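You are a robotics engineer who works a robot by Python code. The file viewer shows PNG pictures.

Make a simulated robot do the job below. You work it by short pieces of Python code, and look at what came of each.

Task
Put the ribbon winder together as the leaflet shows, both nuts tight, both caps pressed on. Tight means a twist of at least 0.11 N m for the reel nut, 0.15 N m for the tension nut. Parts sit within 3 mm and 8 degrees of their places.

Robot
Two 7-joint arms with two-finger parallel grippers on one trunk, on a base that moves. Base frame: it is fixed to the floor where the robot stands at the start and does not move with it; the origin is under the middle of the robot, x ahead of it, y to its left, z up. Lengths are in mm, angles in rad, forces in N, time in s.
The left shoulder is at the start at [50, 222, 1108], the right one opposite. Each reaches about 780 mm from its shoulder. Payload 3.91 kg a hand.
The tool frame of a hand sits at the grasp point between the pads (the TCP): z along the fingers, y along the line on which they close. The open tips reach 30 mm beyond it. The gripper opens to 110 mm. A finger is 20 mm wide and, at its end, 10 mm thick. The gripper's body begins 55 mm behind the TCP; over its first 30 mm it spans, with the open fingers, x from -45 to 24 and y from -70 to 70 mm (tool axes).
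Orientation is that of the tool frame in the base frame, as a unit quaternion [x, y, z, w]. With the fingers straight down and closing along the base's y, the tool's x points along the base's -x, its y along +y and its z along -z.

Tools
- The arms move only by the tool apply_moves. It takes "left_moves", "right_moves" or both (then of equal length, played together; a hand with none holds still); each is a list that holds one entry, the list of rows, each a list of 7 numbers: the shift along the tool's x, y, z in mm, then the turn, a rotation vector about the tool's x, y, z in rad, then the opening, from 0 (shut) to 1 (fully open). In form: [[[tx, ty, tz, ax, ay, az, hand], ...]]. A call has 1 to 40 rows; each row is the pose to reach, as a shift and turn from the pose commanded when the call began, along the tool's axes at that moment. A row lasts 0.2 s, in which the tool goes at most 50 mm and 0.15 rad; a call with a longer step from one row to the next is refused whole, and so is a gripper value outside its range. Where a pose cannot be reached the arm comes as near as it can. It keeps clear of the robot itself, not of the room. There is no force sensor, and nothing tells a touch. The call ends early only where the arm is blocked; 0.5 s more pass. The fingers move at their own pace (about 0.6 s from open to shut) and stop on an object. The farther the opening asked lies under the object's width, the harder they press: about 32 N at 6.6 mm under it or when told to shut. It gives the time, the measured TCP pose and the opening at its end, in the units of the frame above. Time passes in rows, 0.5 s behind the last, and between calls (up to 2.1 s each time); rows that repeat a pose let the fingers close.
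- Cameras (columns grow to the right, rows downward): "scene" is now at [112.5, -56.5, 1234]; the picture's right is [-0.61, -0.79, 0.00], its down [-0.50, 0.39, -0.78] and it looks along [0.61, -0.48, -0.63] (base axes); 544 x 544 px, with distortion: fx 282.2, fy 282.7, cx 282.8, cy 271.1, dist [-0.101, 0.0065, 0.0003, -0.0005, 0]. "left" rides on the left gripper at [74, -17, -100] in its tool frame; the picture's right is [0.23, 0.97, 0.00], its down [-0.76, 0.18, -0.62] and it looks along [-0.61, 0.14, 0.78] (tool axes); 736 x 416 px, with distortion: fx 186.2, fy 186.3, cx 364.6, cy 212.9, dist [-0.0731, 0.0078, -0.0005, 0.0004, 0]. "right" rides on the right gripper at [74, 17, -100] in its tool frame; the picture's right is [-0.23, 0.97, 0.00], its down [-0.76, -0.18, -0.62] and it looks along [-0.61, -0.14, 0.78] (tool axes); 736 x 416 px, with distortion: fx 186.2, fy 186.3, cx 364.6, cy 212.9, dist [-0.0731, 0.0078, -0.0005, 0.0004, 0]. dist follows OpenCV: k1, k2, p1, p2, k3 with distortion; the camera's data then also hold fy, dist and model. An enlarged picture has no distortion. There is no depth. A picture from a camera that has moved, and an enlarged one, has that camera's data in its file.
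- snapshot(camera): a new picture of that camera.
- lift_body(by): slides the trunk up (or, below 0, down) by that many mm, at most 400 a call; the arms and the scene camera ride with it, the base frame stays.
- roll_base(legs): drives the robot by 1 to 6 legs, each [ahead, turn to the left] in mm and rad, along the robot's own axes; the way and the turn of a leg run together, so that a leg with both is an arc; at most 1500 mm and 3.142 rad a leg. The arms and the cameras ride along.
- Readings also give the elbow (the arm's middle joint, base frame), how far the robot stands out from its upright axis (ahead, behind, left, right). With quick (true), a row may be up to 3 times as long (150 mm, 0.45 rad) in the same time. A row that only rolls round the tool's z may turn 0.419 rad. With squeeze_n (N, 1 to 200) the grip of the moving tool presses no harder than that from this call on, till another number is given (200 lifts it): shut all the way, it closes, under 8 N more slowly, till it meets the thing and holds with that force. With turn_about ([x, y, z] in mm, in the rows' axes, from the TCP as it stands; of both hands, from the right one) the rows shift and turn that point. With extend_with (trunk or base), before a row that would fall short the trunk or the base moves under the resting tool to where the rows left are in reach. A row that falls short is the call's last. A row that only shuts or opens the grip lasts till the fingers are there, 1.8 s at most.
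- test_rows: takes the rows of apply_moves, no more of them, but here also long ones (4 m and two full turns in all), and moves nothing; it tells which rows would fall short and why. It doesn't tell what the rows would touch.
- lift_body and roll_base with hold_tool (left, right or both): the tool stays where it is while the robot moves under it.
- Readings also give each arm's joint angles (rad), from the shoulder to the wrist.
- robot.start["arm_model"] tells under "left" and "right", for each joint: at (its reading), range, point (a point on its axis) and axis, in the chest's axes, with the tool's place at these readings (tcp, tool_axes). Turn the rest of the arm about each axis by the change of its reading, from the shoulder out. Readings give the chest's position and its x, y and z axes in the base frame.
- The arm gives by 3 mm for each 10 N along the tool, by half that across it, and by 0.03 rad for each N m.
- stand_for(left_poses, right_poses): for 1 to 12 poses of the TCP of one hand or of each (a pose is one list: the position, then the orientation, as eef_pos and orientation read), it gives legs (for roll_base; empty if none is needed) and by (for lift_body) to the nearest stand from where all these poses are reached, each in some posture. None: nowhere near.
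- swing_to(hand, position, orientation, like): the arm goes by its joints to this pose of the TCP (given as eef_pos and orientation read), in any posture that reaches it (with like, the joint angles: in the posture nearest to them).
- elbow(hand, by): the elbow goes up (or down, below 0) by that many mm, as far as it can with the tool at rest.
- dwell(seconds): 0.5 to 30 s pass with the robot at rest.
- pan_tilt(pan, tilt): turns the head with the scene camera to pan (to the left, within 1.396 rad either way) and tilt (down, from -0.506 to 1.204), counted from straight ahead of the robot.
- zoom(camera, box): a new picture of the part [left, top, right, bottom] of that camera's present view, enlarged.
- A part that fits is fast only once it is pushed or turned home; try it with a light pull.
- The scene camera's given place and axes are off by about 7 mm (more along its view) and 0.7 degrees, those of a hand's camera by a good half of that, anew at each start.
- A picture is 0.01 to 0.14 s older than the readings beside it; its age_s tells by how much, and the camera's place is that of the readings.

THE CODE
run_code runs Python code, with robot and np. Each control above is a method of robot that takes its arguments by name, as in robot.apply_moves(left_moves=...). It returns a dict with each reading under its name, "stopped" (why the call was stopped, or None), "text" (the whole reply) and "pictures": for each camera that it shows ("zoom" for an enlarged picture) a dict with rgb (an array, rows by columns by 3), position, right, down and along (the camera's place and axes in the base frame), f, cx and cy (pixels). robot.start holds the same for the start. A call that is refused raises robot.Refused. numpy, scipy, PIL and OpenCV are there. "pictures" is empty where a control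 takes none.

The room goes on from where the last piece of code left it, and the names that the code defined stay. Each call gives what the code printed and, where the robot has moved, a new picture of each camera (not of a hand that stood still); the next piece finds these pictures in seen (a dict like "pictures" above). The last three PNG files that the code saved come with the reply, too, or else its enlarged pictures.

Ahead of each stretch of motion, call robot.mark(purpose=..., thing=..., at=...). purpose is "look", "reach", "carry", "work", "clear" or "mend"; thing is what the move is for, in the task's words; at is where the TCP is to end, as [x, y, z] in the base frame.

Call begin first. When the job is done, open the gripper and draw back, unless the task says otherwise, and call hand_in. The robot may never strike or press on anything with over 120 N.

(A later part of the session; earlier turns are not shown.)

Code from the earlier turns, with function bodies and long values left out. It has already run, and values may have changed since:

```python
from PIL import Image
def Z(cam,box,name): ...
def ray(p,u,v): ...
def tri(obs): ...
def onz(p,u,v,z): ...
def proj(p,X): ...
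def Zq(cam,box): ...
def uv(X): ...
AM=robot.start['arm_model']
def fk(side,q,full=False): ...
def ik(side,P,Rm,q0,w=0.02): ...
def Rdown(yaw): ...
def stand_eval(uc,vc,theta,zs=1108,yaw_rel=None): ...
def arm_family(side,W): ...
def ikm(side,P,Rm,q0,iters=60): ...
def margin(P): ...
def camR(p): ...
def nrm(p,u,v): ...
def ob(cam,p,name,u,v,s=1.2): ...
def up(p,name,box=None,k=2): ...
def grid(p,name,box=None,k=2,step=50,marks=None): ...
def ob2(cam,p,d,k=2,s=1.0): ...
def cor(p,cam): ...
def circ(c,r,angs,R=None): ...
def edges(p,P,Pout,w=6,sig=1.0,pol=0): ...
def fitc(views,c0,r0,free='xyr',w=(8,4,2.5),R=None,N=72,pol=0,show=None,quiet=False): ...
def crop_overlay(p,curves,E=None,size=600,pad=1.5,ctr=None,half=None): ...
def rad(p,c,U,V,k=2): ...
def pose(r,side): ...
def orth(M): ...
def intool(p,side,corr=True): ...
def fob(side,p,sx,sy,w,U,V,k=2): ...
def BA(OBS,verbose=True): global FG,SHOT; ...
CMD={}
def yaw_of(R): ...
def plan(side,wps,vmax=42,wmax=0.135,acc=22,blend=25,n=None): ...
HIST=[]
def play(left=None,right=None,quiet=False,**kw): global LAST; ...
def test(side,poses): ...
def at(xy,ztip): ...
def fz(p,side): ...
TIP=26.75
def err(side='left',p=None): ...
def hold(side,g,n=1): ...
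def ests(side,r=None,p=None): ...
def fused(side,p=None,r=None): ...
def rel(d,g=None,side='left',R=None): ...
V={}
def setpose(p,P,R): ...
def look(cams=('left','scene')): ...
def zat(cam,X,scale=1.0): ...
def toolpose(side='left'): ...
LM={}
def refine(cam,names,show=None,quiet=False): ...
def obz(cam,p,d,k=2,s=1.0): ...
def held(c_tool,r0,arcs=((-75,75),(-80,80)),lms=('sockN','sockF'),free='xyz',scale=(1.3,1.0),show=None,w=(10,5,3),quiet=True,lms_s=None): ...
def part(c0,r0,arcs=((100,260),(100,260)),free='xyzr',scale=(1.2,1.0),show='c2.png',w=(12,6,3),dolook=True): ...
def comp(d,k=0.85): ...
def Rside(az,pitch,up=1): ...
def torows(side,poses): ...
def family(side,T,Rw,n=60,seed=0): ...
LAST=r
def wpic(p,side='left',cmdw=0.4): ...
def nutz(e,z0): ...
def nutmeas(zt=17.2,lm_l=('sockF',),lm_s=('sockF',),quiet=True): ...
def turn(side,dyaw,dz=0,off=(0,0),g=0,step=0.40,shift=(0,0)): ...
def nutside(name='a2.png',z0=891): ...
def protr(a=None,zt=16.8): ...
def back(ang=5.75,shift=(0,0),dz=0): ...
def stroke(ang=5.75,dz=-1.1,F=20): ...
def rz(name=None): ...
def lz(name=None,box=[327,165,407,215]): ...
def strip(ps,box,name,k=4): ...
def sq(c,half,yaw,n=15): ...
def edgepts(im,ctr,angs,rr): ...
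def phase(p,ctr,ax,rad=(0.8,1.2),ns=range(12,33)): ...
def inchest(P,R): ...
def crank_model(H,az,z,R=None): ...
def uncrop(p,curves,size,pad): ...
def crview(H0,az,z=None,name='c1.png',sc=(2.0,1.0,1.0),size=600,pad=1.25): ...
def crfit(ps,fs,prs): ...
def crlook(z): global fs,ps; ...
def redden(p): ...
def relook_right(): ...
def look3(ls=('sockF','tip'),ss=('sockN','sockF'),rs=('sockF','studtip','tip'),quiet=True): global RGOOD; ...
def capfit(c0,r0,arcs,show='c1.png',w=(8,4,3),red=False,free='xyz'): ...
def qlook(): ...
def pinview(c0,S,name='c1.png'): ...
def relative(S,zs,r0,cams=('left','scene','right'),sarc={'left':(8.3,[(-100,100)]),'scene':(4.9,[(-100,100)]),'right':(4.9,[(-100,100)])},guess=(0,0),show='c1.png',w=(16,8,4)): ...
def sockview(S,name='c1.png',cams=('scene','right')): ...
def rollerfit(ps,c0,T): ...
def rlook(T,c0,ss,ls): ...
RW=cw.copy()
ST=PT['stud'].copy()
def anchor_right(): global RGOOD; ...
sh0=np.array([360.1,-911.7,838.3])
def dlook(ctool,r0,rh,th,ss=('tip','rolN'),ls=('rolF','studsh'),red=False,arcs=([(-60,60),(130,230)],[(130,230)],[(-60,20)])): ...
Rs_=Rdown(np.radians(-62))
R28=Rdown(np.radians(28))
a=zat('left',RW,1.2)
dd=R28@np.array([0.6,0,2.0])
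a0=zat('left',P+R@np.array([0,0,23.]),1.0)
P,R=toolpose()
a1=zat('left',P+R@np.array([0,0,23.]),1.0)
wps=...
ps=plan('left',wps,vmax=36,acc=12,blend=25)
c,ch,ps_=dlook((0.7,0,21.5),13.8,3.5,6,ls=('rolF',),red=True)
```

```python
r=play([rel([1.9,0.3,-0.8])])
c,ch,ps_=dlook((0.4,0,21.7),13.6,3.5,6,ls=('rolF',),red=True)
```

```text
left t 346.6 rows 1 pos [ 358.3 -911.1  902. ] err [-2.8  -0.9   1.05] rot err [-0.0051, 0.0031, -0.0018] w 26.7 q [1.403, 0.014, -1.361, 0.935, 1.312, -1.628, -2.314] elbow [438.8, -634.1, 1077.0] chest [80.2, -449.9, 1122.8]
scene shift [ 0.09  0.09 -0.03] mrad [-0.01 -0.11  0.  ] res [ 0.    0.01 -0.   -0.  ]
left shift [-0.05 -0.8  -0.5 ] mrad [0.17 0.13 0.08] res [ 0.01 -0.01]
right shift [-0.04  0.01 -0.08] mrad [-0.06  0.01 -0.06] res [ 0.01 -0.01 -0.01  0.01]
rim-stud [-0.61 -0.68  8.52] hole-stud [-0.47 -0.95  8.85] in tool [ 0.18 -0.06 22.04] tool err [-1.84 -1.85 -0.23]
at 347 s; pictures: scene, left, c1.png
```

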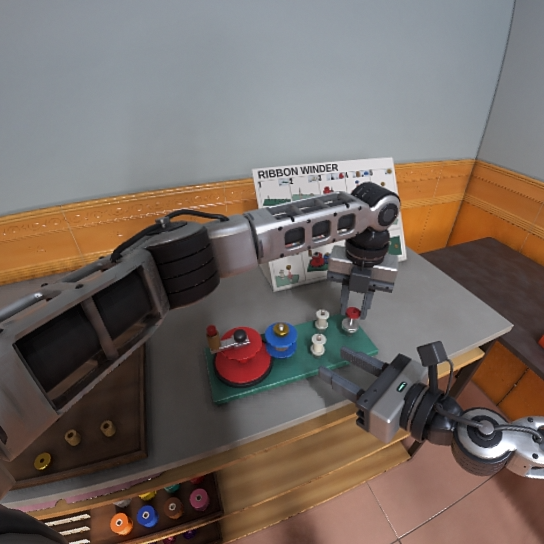

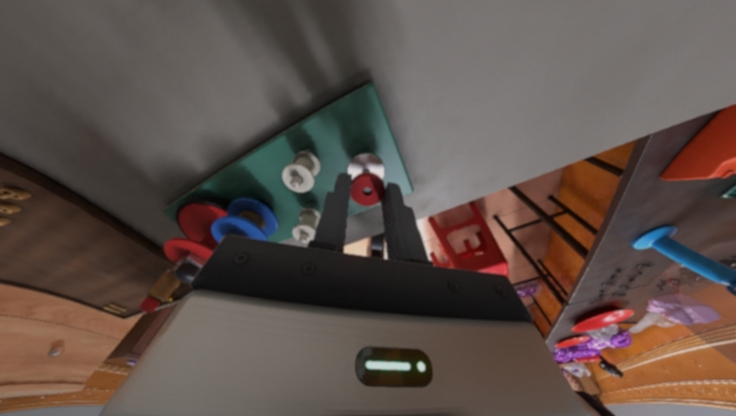

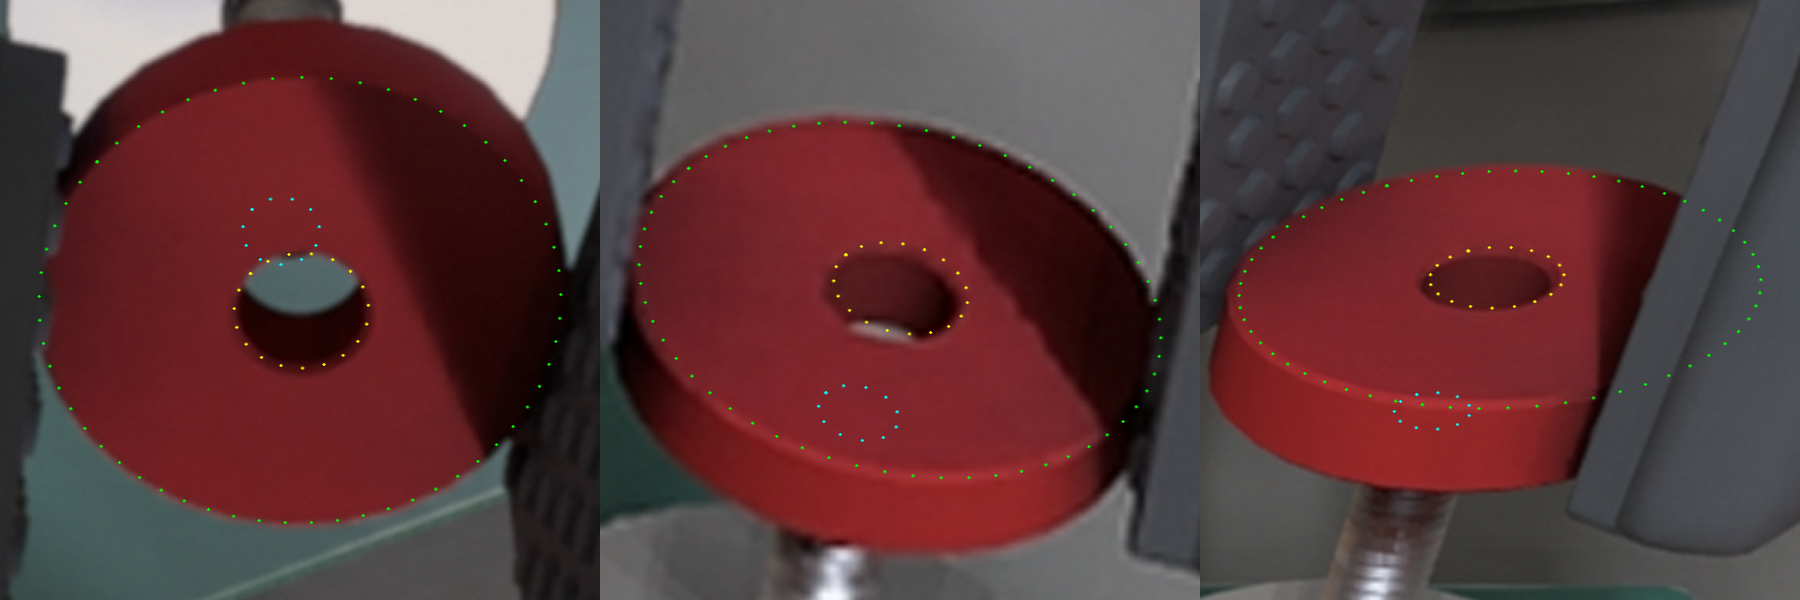

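```python
r=play(plan('left',[rel([0.2,0.1,-9.5])],vmax=4,acc=6))
c,ch,ps_=dlook((0.2,0,21.7),13.6,3.5,6,ls=('rolF',),red=True)
```

```text
left t 347.8 rows 3 pos [ 360.  -910.7  891.1] err [-1.3  -0.6  -0.35] rot err [-0.0041, 0.0048, -0.0018] w 26.7 q [1.382, 0.014, -1.381, 0.923, 1.311, -1.599, -2.325] elbow [434.6, -628.6, 1078.6] chest [80.0, -448.3, 1128.8]
scene shift [ 0.06 -0.03 -0.15] mrad [-0.02 -0.06 -0.01] res [ 0.02  0.01 -0.02 -0.01]
left shift [-0.03 -0.99 -0.65] mrad [0.19 0.14 0.09] res [ 0.01 -0.02]
right shift [-0.04  0.35  0.12] mrad [-0.05 -0.1  -0.21] res [ 0.02 -0.02 -0.02  0.02]
rim-stud [ 0.59 -0.16 -1.31] hole-stud [ 0.51 -0.31 -1.33] in tool [ 0.43 -0.07 21.68] tool err [-0.95 -1.28 -0.91]
at 348 s; pictures: scene, left, c1.png
```

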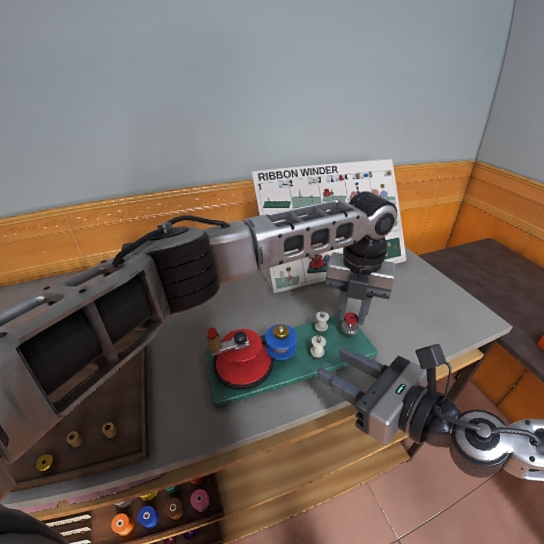

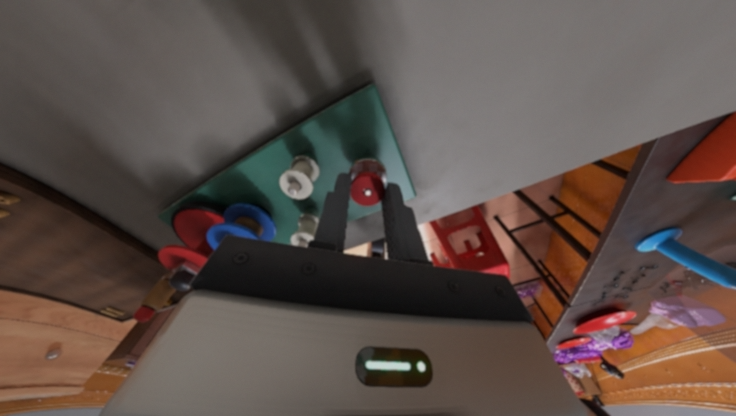

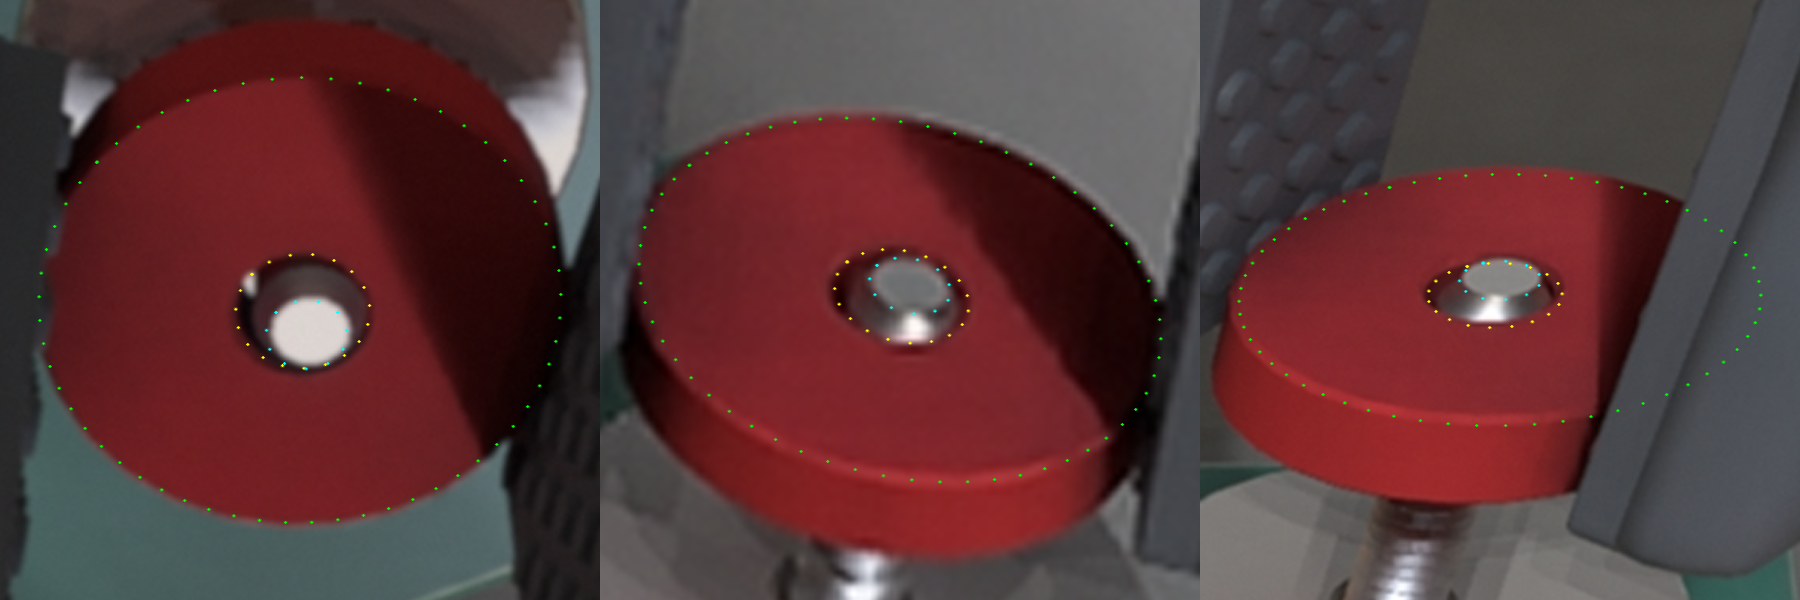

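```python
r=play(plan('left',[rel([-0.3,0,-18.6])],vmax=10,acc=8))
NB=np.array([498.6,-375.5,825.7]);RN=Rdown(np.radians(156.5))
wps=[(at(CMD['left'][0][:2],897),Rs_,0.33),(at((450,-865),902),Rdown(np.radians(-35)),0.33),(at((590,-700),905),Rdown(np.radians(35)),0.33),(at((590,-520),890),Rdown(np.radians(100)),0.33),(at(NB[:2],865),RN,0.33),(at(NB[:2],835),RN,0.33)]
ps=plan('left',wps,blend=25,wmax=0.14)
print(len(ps),test('left',ps)['text'])
print(test('left',plan('left',wps+[(at(NB[:2],815),RN,0.33)],blend=25,wmax=0.14))['text'])
look(('left','scene'));relook_right();refine('scene',('tip','rolN'));refine('right',('rolN','tip'))
ims=[zat(c,sh0+[0,0,10],s)['rgb'] for c,s in (('left',1.2),('right',1.0))]
Image.fromarray(np.vstack(ims)).save('a.png')
up(zat('scene',NB,1.0),'b.png',k=1)
```

```text
left t 348.9 rows 4 pos [ 359.2 -910.1  874.6] err [-1.8   0.    1.75] rot err [-0.001, -0.0017, -0.0046] w 26.6 q [1.356, 0.005, -1.393, 0.906, 1.293, -1.573, -2.332] elbow [433.1, -631.8, 1066.7] chest [79.9, -448.5, 1128.9]
32 left hand would fall short: row 30, 31, 32 (row 30: joint 4 at its end (1 is at the shoulder); short by 13.0 mm and 0.07 rad; the last pose is in reach with the trunk moved by 50.0 mm; with extend_with the robot looks for a place from which the rows are in reach)
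32 left hand would fall short: row 30, 31, 32 (row 30: joint 4 at its end (1 is at the shoulder); short by 13.0 mm and 0.07 rad; the last pose is in reach with the trunk moved by 50.0 mm; with extend_with the robot looks for a place from which the rows are in reach)
32 left hand would fall short: row 30 (row 30: joint 4 at its end (1 is at the shoulder); short by 22.0 mm and 0.105 rad; another posture of the arm reaches the last pose; with extend_with the robot looks for a place from which the rows are in reach)
left hand would fall short: row 30 (row 30: joint 4 at its end (1 is at the shoulder); short by 22.0 mm and 0.105 rad; another posture of the arm reaches the last pose; with extend_with the robot looks for a place from which the rows are in reach)
scene shift [ 0.08 -0.03 -0.16] mrad [-0.01 -0.08 -0.07] res [ 0.02  0.03 -0.02 -0.02]
right shift [-0.2  -0.03  0.04] mrad [-0.03 -0.01 -0.08] res [ 0.02 -0.   -0.02  0.  ]
at 349 s; pictures: scene, left, a.png, b.png
```

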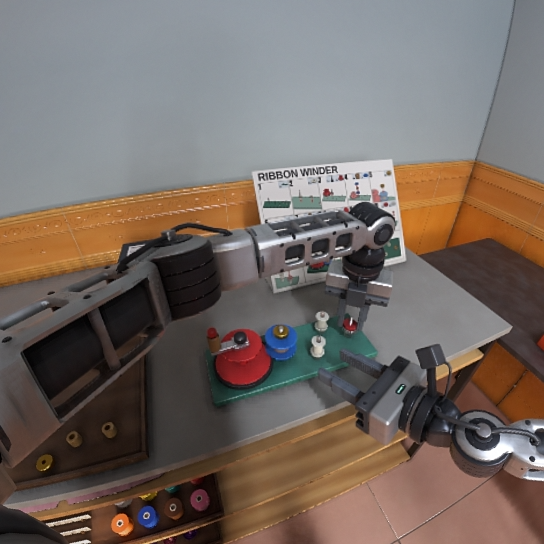

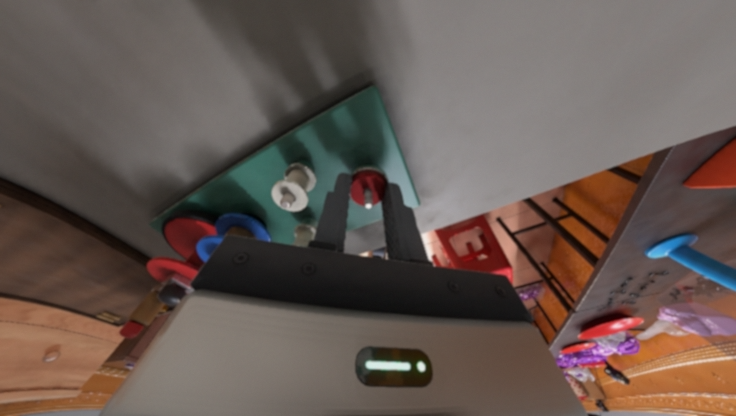

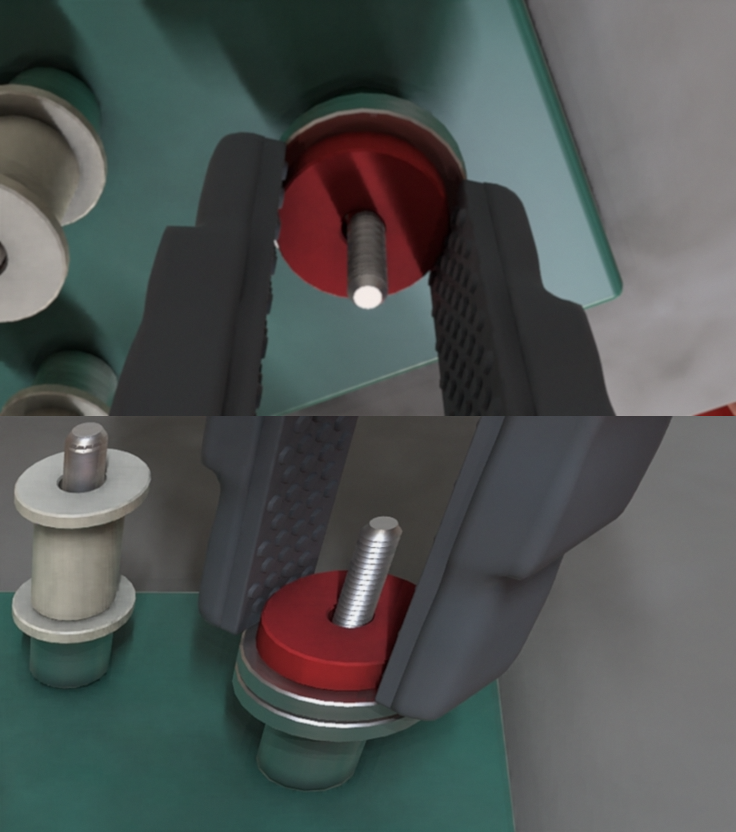

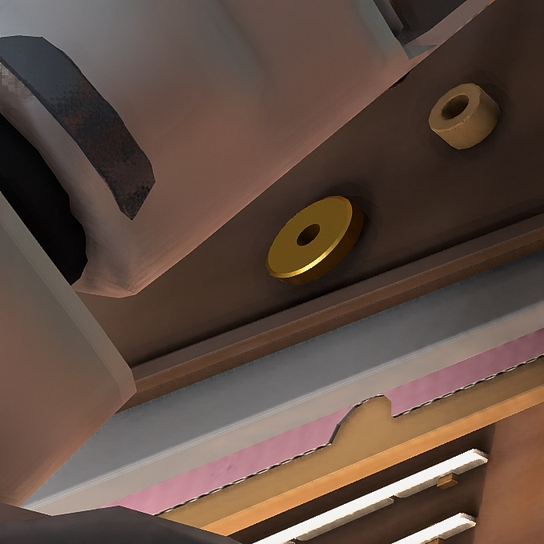

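```python
print(np.array(AM['left']['range']))
print(LAST['text'])
```

```text
[[-1.15  2.97]
 [-0.4   2.57]
 [-2.57  2.57]
 [ 0.03  2.51]
 [-2.86  2.86]
 [-2.01  2.01]
 [-3.    3.  ]]
t: 348.9
left_eef_pos: [359.2, -910.1, 874.6]
left_orientation: [0.856, -0.517, 0.001, 0.0]
left_width: 26.6
left_joint angles: [1.356, 0.005, -1.393, 0.906, 1.293, -1.573, -2.332]
left_elbow: [433.1, -631.8, 1066.7]
right_eef_pos: [285.4, -790.9, 884.9]
right_orientation: [0.783, -0.003, 0.622, 0.0]
right_width: 43.8
right_joint angles: [1.124, 0.817, -1.833, 2.1, -0.759, -0.405, -1.285]
right_elbow: [-154.0, -878.7, 1027.4]
left joints allow a turn about the tool's z of: [0.698, -5.76]
trunk travel left (down, up): [-371.0, 112.0]
robot x, y, heading: [83.2, -445.6, -1.01]
stands out: [641.0, 293.0, 293.0, 491.0]
chest position: [79.9, -448.5, 1128.9]
chest axes: [[0.5283, -0.849, 0.0002], [0.849, 0.5283, 0.0003], [-0.0004, 0.0, 1.0]]
head pan, tilt: [0.248, 0.62]
at 349 s; pictures: none, as the robot has not moved
```

```python
CR=np.array(LAST['chest axes']).T;CH0=np.array(LAST['chest position'])
print(CR,CH0)
for dzt in (0,30,50,70,90):
    CH=CH0+[0,0,dzt];out=[]
    for zt in (816,836,850,865):
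        q,e,mg,j=ikm('left',*inchest(at(NB[:2],zt),RN),[1.2,1.5,-1.3,2.3,1.5,-1.4,0.0]);out.append((zt,round(q[3],2),round(mg,2),j,round(e,1)))
    q,e,mg,j=ikm('left',*inchest(at(ST[:2],855),Rs_),LAST['left_joint angles'])
    print(dzt,out,'stud',q.round(2),round(mg,2),round(e,1))
# earlier pin picks
for i in (127,128,140,141): print(HIST[i][3]['left_joint angles'],HIST[i][3]['chest position'],HIST[i][1])
```

```text
[[ 0.53  0.85 -0.  ]
 [-0.85  0.53  0.  ]
 [ 0.    0.    1.  ]] [  79.9 -448.5 1128.9]
0 [(816, np.float64(2.49), np.float64(0.02), 3, np.float64(0.0)), (836, np.float64(2.52), np.float64(-0.01), 3, np.float64(0.0)), (850, np.float64(2.54), np.float64(-0.02), 3, np.float64(0.0)), (865, np.float64(2.55), np.float64(-0.04), 3, np.float64(0.0))] stud [ 1.47  0.01 -1.61  0.9   1.52 -1.48 -2.31] 0.41 0.0
30 [(816, np.float64(2.44), np.float64(0.08), 3, np.float64(0.0)), (836, np.float64(2.47), np.float64(0.04), 3, np.float64(0.0)), (850, np.float64(2.5), np.float64(0.02), 3, np.float64(0.0)), (865, np.float64(2.52), np.float64(-0.01), 3, np.float64(0.0))] stud [ 1.4  -0.01 -1.59  0.86  1.45 -1.45 -2.33] 0.39 0.0
50 [(816, np.float64(2.4), np.float64(0.12), 3, np.float64(0.0)), (836, np.float64(2.44), np.float64(0.08), 3, np.float64(0.0)), (850, np.float64(2.46), np.float64(0.05), 3, np.float64(0.0)), (865, np.float64(2.49), np.float64(0.02), 3, np.float64(0.0))] stud [ 1.36 -0.02 -1.57  0.83  1.41 -1.43 -2.35] 0.38 0.0
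70 [(816, np.float64(2.35), np.float64(0.16), 3, np.float64(0.0)), (836, np.float64(2.4), np.float64(0.12), 3, np.float64(0.0)), (850, np.float64(2.43), np.float64(0.09), 3, np.float64(0.0)), (865, np.float64(2.45), np.float64(0.06), 3, np.float64(0.0))] stud [ 1.31 -0.04 -1.56  0.78  1.37 -1.4  -2.37] 0.36 0.0
90 [(816, np.float64(2.3), np.float64(0.21), 3, np.float64(0.0)), (836, np.float64(2.35), np.float64(0.16), 3, np.float64(0.0)), (850, np.float64(2.38), np.float64(0.13), 3, np.float64(0.0)), (865, np.float64(2.42), np.float64(0.1), 3, np.float64(0.0))] stud [ 1.27 -0.06 -1.55  0.73  1.34 -1.38 -2.4 ] 0.34 0.0
[1.257, 1.752, -1.299, 2.51, 1.576, -1.501, -1.136] [79.2, -448.8, 1096.4] [ 489.7  -475.1   900.75]
[1.187, 1.747, -1.37, 2.505, 1.468, -1.41, -1.129] [79.1, -448.8, 1096.4] [ 490.1  -473.9   874.25]
[1.306, 2.004, -1.388, 2.517, 1.583, -1.447, -1.255] [79.9, -449.0, 1093.0] [ 510.3  -424.    900.75]
[1.253, 1.99, -1.471, 2.503, 1.489, -1.354, -1.246] [79.9, -448.9, 1093.0] [ 511.3  -423.6   874.55]
at 349 s; pictures: none, as the robot has not moved
```

```python
robot.mark(purpose="clear",thing="red washer",at=at(ST[:2],911).round(1).tolist())
r=play([rel([0,0,-0.8],g=0.33)])
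z0=r['chest position'][2];p0=pose(r,'left')[0]
r=robot.lift_body(by=65,hold_tool="right");LAST=r
print(r['text'])
print(r['chest position'][2]-z0,pose(r,'left')[0]-p0)
```

```text
left t 349.4 rows 1 pos [ 360.2 -909.1  872.9] err [-0.8   1.    0.85] rot err [0.0, 0.0, 0.0071] w 35.9 q [1.353, 0.01, -1.393, 0.911, 1.292, -1.571, -2.321] elbow [434.3, -630.4, 1068.8] chest [80.1, -448.4, 1128.9]
t: 351.0
left_eef_pos: [359.6, -910.3, 938.2]
left_orientation: [0.859, -0.512, 0.0, 0.0]
left_width: 36.2
left_joint angles: [1.36, 0.012, -1.398, 0.915, 1.299, -1.573, -2.32]
left_elbow: [435.5, -631.8, 1131.7]
right_eef_pos: [285.9, -790.8, 884.5]
right_orientation: [0.783, -0.003, 0.622, 0.0]
right_width: 43.8
right_joint angles: [0.864, 0.768, -1.696, 1.92, -1.093, -0.325, -1.114]
right_elbow: [-153.4, -857.4, 1042.5]
trunk travel left (down, up): [-436.0, 47.0]
robot x, y, heading: [83.2, -445.6, -1.01]
stands out: [641.0, 293.0, 293.0, 477.0]
chest position: [80.3, -448.6, 1191.6]
chest axes: [[0.5284, -0.849, -0.0001], [0.849, 0.5284, 0.0], [0.0, 0.0, 1.0]]
head pan, tilt: [0.248, 0.62]
62.69999999999982 [-0.6 -1.2 65.3]
at 351 s; pictures: scene, left
```

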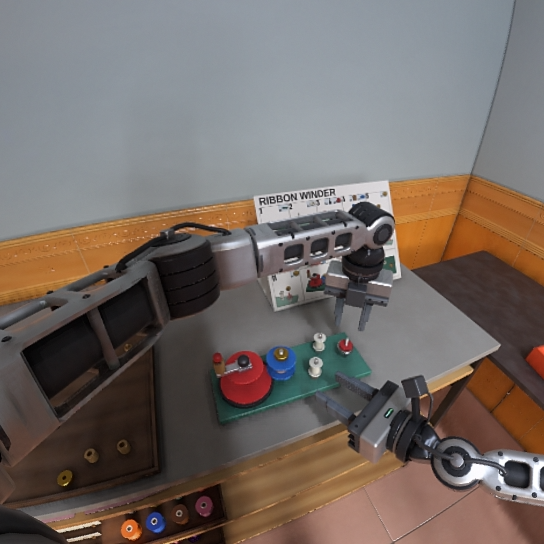

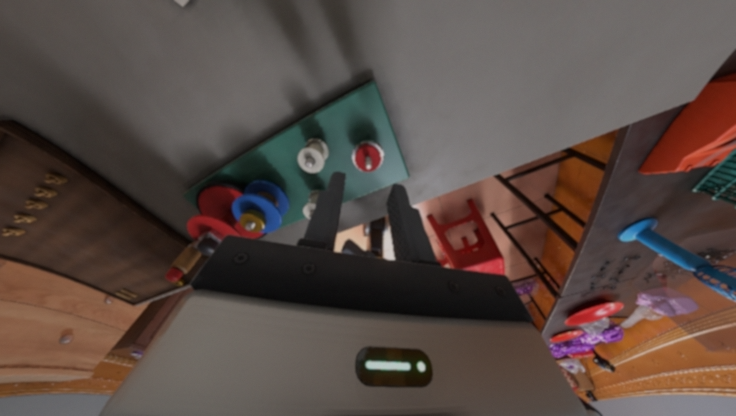

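```python
CMD['left'][0]=CMD['left'][0]+[0,0,65.]
look(('left','scene'));relook_right();refine('scene',('tip','rolN'));refine('left',('rolF','studtip'));refine('right',('rolN','tip','studtip'))
RGOOD=(V['right']['position'].copy(),camR(V['right']))
c0=np.array([360.1,-911.7,850.3])
ps_=[zat(c,c0,s) for c,s in (('left',1.0),('scene',1.0),('right',1.0))]
cw,rw=fitc([(redden(ps_[0]),[(130,230)]),(redden(ps_[1]),[(130,230)]),(redden(ps_[2]),[(130,230)])],c0,13.6,'xyz',w=(10,5,3),show='c1.png')
wps=[(at((450,-865),908),Rdown(np.radians(-35)),0.33),(at((590,-700),905),Rdown(np.radians(35)),0.33),(at((590,-520),885),Rdown(np.radians(100)),0.33),(at(NB[:2],858),RN,0.33),(at(NB[:2],834),RN,0.33)]
ps=plan('left',wps,blend=25,wmax=0.14)
print(len(ps));test('left',ps)
for p in ps: print((p[0]-[0,0,TIP]).round(0),round(np.degrees(np.arctan2(p[1][1,0],p[1][0,0]))),end=' ')
```

```text
scene shift [ 0.07 -0.05 -0.21] mrad [-0.01 -0.09 -0.06] res [ 0.03  0.03 -0.03 -0.02]
left shift [ 0.36 -0.56 -1.03] mrad [ 0.32 -0.09  0.76] res [ 0.05 -0.21 -0.06  0.18]
right shift [ 0.34  0.15 -0.44] mrad [ 0.02 -0.25  0.17] res [ 0.04 -0.01 -0.01 -0.02 -0.02  0.02]
fit [ 360.18 -911.36  851.96] r 13.6 medres 0.24 n 53
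30
30 every row is in reach
[ 368. -907.  910.] -60 [ 388. -896.  910.] -54 [ 415. -883.  909.] -46 [ 441. -870.  908.] -38 [ 460. -853.  908.] -30 [ 476. -834.  907.] -22 [ 492. -815.  907.] -14 [ 508. -797.  907.] -6 [ 524. -778.  906.] 2 [ 540. -759.  906.] 10 [ 556. -741.  906.] 18 [ 571. -722.  905.] 26 [ 586. -703.  905.] 34 [ 590. -682.  903.] 42 [ 590. -660.  901.] 50 [ 590. -638.  898.] 57 [ 590. -616.  896.] 65 [ 590. -594.  893.] 73 [ 590. -572.  891.] 81 [ 590. -550.  888.] 89 [ 590. -528.  886.] 97 [ 582. -507.  883.] 105 [ 569. -487.  879.] 113 [ 556. -466.  875.] 121 [ 543. -446.  871.] 129 [ 530. -426.  867.] 137 [ 517. -405.  864.] 145 [ 505. -385.  860.] 153 [ 499. -376.  845.] 156 [ 499. -376.  834.] 156
at 351 s; pictures: scene, c1.png
```

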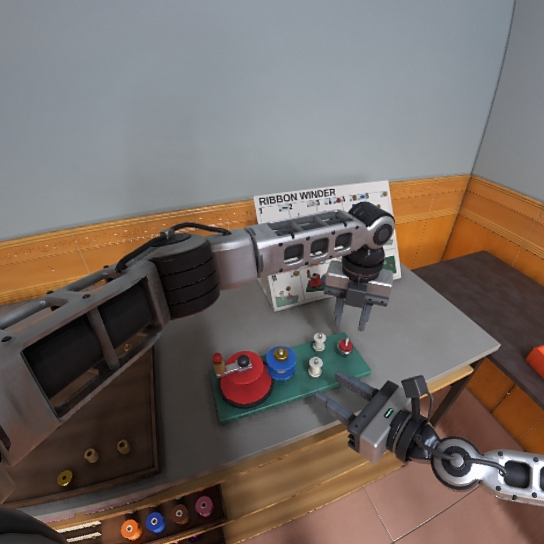

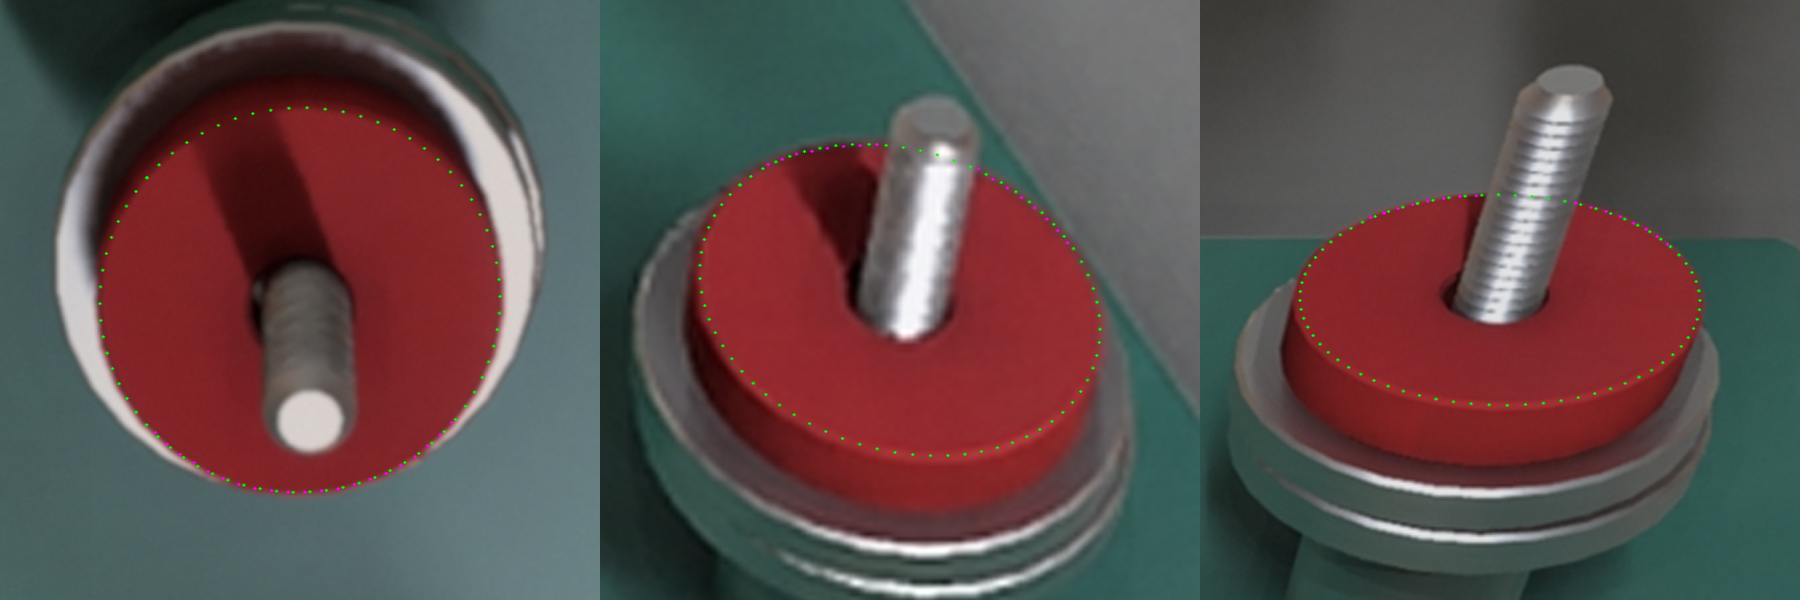

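```python
robot.mark(purpose="reach",thing="tension nut",at=at(NB[:2],816).round(1).tolist())
r=play(ps)
c,d,a,b=part(NB,12.6,arcs=((110,250),None),free='xy',w=(14,6,3))
up(a,'a.png',k=1);up(b,'b.png',k=1)
```

```text
left t 357.5 rows 30 pos [ 495.3 -374.3  862.5] err [-3.3   1.2   1.75] rot err [0.0047, 0.0031, -0.0027] w 36.2 q [0.684, 1.943, -1.593, 2.416, 1.038, -0.799, 1.293] elbow [506.9, -176.4, 1259.7] chest [80.2, -448.6, 1191.5]
fit [ 498.46 -375.28  825.7 ] r 12.6 medres 0.25 n 29
  tool-cmd [-2.2   1.1   1.24] in tool [-2.33 -0.08 36.28]
at 357 s; pictures: scene, left, c2.png, a.png, b.png
```

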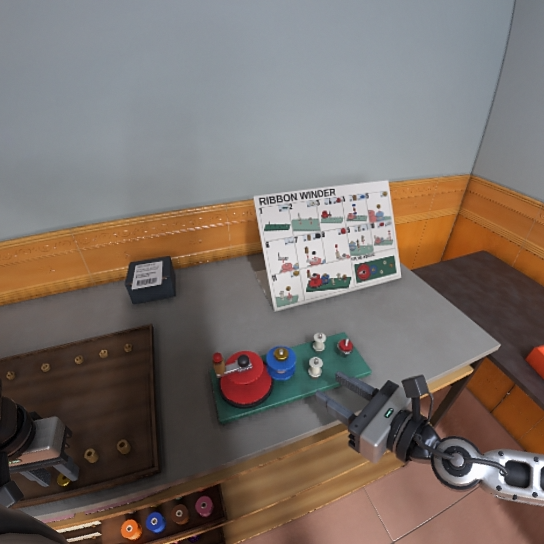

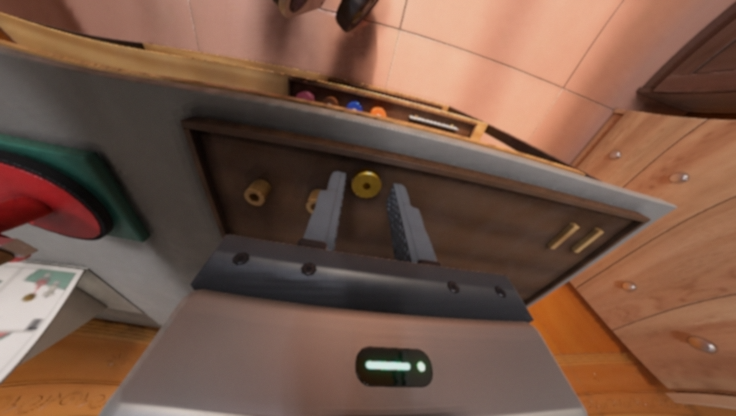

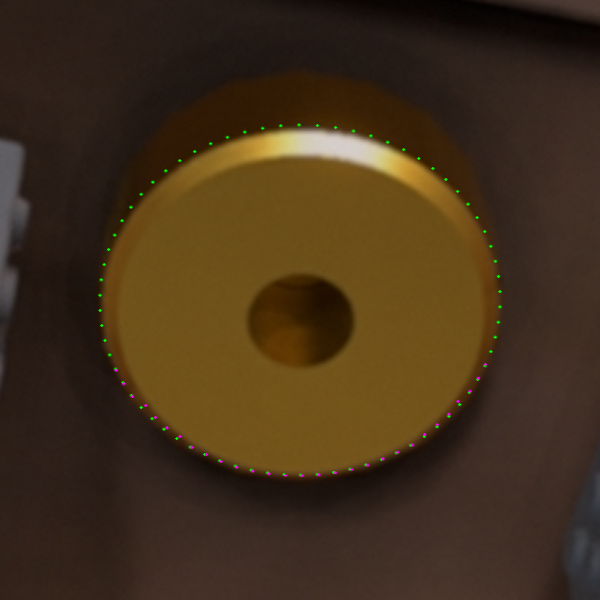

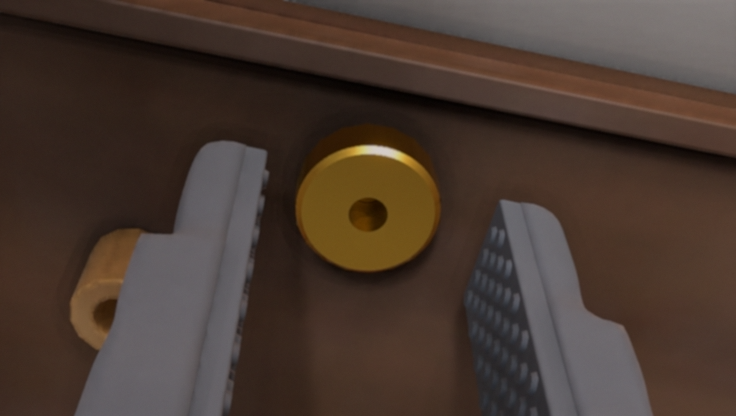

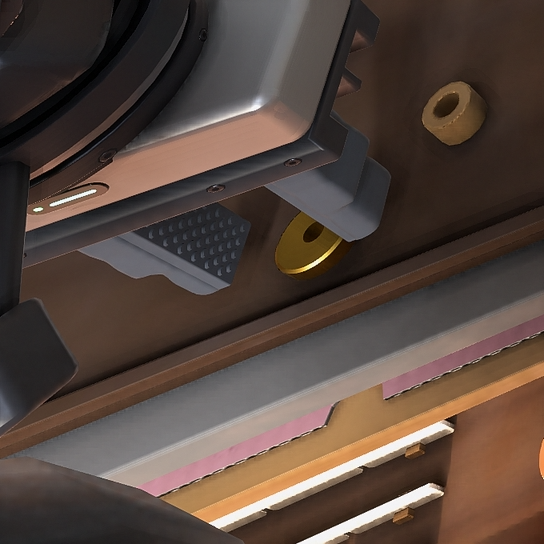

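```python
dd=RN@np.array([-1.3,0,18.5])
r=play(plan('left',[rel(dd)],vmax=9,acc=8))
look(('left','scene'));P,R=toolpose()
a=zat('left',NB,1.0)
cn,rn=fitc([(a,None)],np.array([498.46,-375.28,826.2]),3.0,'xy',w=(10,5,3),show='c2.png')
print(R.T@(cn-P),P-CMD['left'][0]);up(a,'a.png',k=1)
```

```text
left t 358.8 rows 4 pos [ 497.4 -375.6  842.5] err [-2.39  0.42  0.25] rot err [0.0004, 0.002, -0.0027] w 36.2 q [0.674, 1.88, -1.627, 2.368, 0.979, -0.777, 1.337] elbow [514.3, -182.9, 1250.3] chest [80.2, -448.5, 1191.5]
fit [ 497.93 -374.41  826.2 ] r 3.0 medres 1.02 n 53
[ 0.91  0.88 16.59] [-1.37  0.42  0.54]
at 359 s; pictures: scene, left, c2.png, a.png
```

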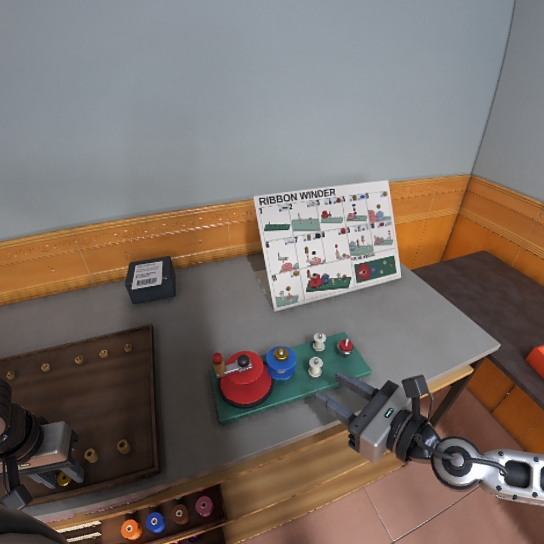

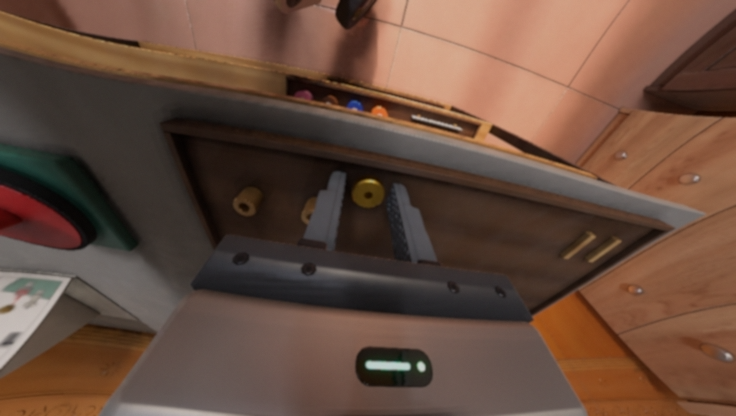

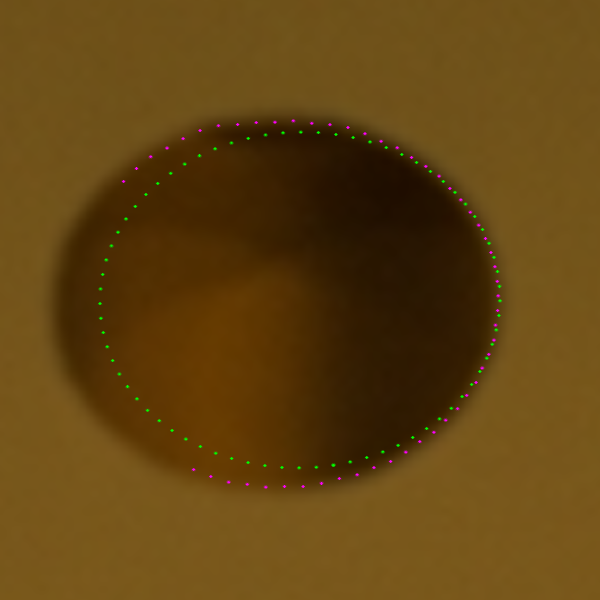

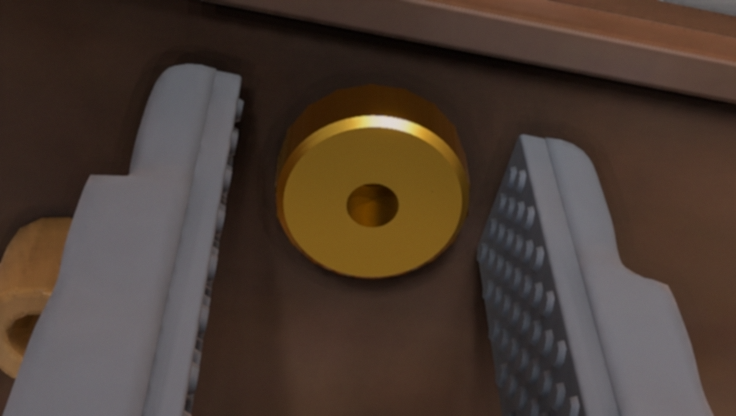

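```python
r=play(hold('left',0.0,2),squeeze_n=20)
look(('left',));P,R=toolpose()
a0=zat('left',P+R@np.array([0,0,17.]),1.0)
robot.mark(purpose="carry",thing="tension nut",at=at(ST[:2],862).round(1).tolist())
r=play(plan('left',[rel([0,0,24])],vmax=14,acc=9))
look(('left',));P,R=toolpose()
a1=zat('left',P+R@np.array([0,0,17.]),1.0)
Image.fromarray(np.vstack([a0['rgb'],a1['rgb']])).save('a.png')
wps=[(at((535,-395),868),RN,0.0),(at((585,-560),895),RN,0.0),(at((570,-735),902),RN,0.0),(at((450,-860),902),RN,0.0),(at((372,-906),899),RN,0.0),(at((360.2,-910.9),880.0),RN,0.0)]
ps=plan('left',wps,vmax=36,acc=12,blend=30)
print(len(ps));test('left',ps)
```

```text
left t 359.7 rows 2 pos [ 497.5 -375.6  842.4] err [-2.29  0.42  0.15] rot err [0.0004, 0.002, -0.0027] w 23.5 q [0.672, 1.88, -1.627, 2.367, 0.979, -0.777, 1.337] elbow [514.3, -182.9, 1250.3] chest [80.2, -448.5, 1191.5]
left t 360.8 rows 4 pos [ 499.9 -376.5  866.9] err [ 0.11 -0.48  0.65] rot err [0.002, -0.0004, -0.0027] w 23.5 q [0.681, 1.951, -1.566, 2.417, 1.07, -0.806, 1.274] elbow [505.4, -174.7, 1264.2] chest [80.2, -448.5, 1191.5]
23
23 every row is in reach
at 361 s; pictures: scene, left, a.png
```

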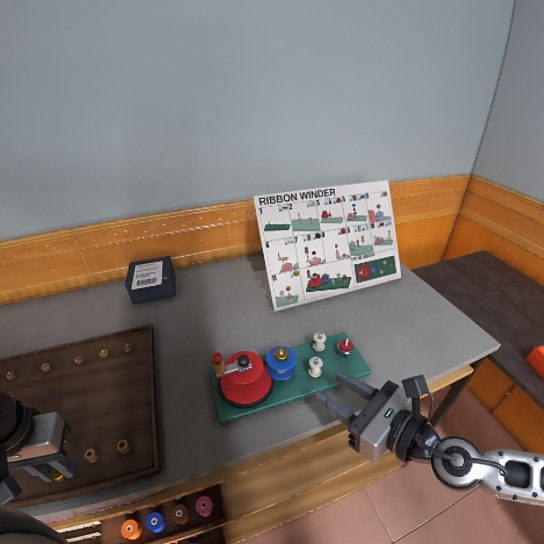

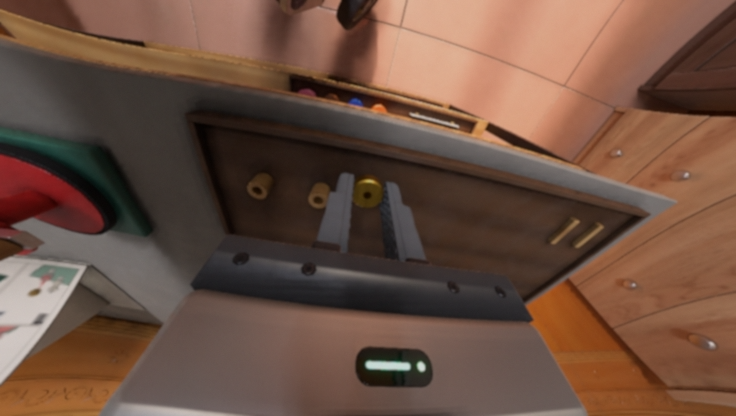

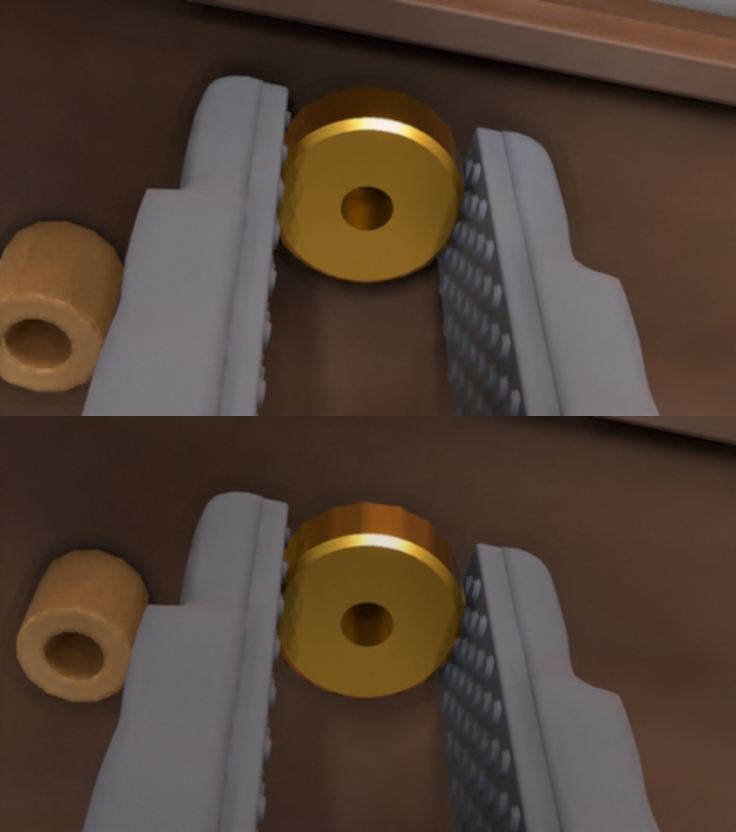

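```python
r=play(ps)
look(('left','scene'));relook_right();refine('scene',('tip','rolN'));refine('right',('rolN','tip','studtip'))
P,R=toolpose();c0=P+R@np.array([0.4,0,17.])
pz=[zat(c,c0-[0,0,10],s) for c,s in (('left',1.2),('scene',0.8),('right',1.0))]
up(pz[0],'a.png',k=1);up(pz[1],'b.png',k=1);up(pz[2],'c.png',k=1)
print(c0-ST)
```

```text
left t 365.7 rows 23 pos [ 360.7 -911.4  908.2] err [ 0.5  -0.5   1.45] rot err [0.002, -0.0004, -0.0027] w 23.5 q [1.25, -0.035, -1.279, 0.843, 1.134, -1.574, 1.431] elbow [418.3, -630.0, 1106.9] chest [79.4, -448.8, 1192.7]
scene shift [-0.08  0.18  0.21] mrad [-0.07  0.05  0.11] res [-0.04 -0.04  0.04  0.03]
right shift [ 0.09 -0.07  0.39] mrad [ 0.27 -0.41  0.28] res [ 0.09 -0.08 -0.07 -0.01 -0.01  0.07]
[-0.39  0.08 20.06]
at 366 s; pictures: scene, left, a.png, b.png, c.png
```

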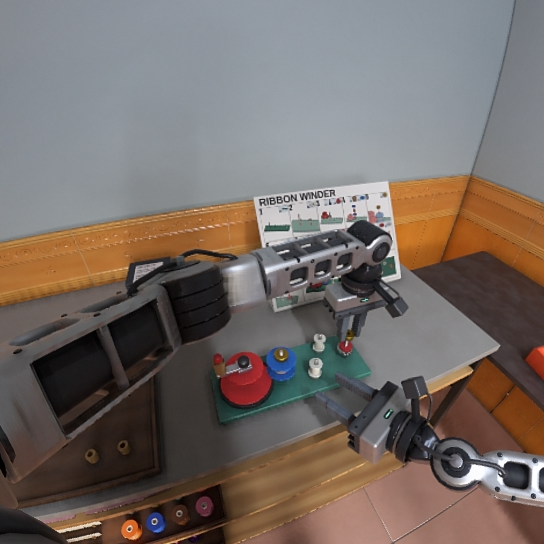

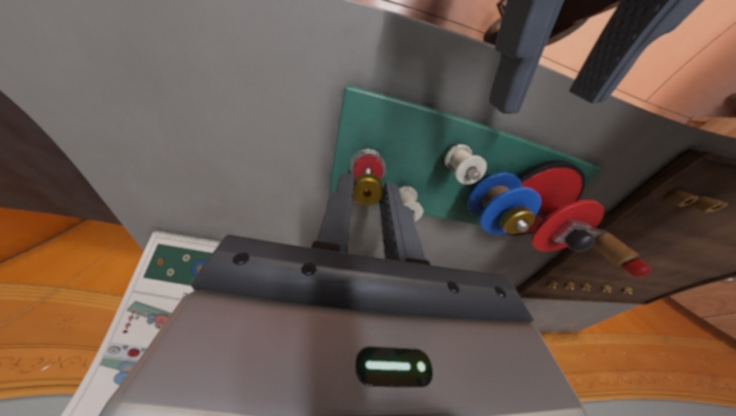

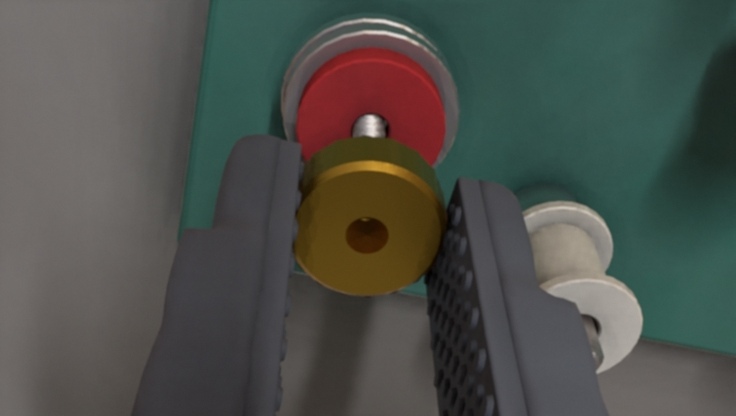

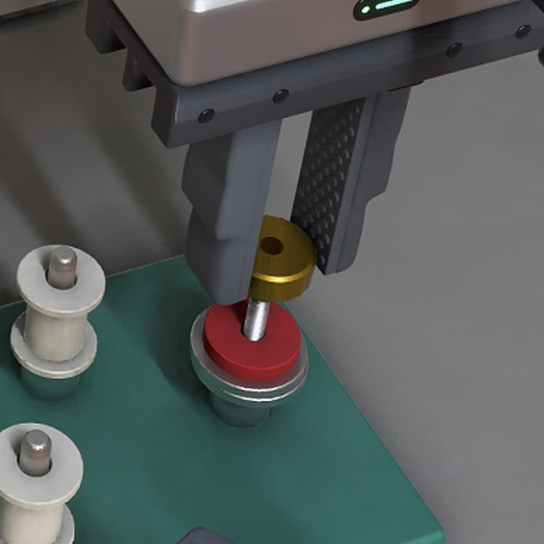

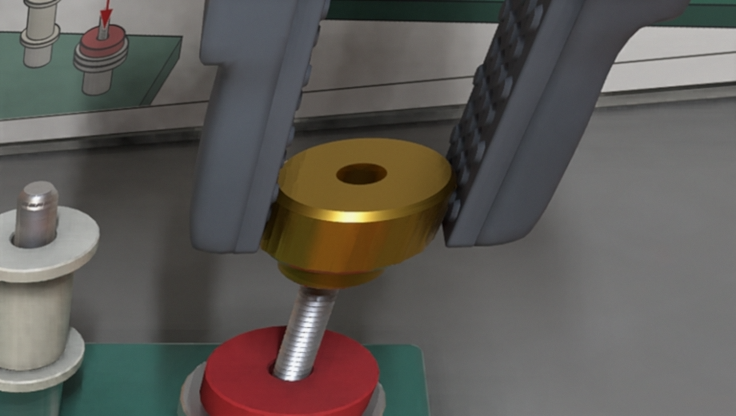

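```python
print({k:LM[k] for k in ('rolN','tip','rolF')})
def nlook(ct=(0.4,0,17.),left=True,name='c1.png'):
    look(('left','scene'));relook_right();refine('scene',('tip','rolN'),quiet=True);refine('right',('rolN','tip'),quiet=True)
    if left: refine('left',('rolN','tip'))
    P,R=toolpose();c0=P+R@np.array(ct,float)
    ps=[zat(c,c0,s) for c,s in (('left',1.2),('scene',0.6),('right',1.0))]
    ch,rh=fitc([(p,None) for p in ps],c0,3.3,'xyz',w=(14,6,3),quiet=True)
    c2,_=fitc([(p,None) for p in ps[1:]],ch,3.3,'xyz',w=(6,3),quiet=True)
    cu=[circ(ch,3.3,np.linspace(0,6.28,20)),circ(ch,12,np.linspace(0,6.28,60)),circ(ST,2.1,np.linspace(0,6.28,12))]
    Image.fromarray(np.hstack([crop_overlay(p,cu,size=600,pad=1.15) for p in ps])).save(name)
    print('hole-stud',ch-ST,'scene+right',c2-ST,'in tool',R.T@(ch-P),'tool err',P-CMD['left'][0]);return ch,ps
ch,pz=nlook()
```

```text
{'rolN': (array([ 368.5 , -822.62,  864.31]), 12.75, [(80, 150), (210, 280)]), 'tip': (array([ 419.5, -777.6,  893. ]), 2.98, [(100, 260)]), 'rolF': (array([ 405.55, -876.86,  864.16]), 12.75, [(80, 150), (210, 280)])}
left shift [ 0.22 -0.8   0.35] mrad [-0.45  0.24 -0.7 ] res [-0.12  0.08  0.09 -0.06]
hole-stud [-2.3  -0.43 21.57] scene+right [-2.65  1.21 22.35] in tool [ 2.52 -0.62 15.88] tool err [ 0.01 -1.64  0.86]
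at 366 s; pictures: c1.png
```

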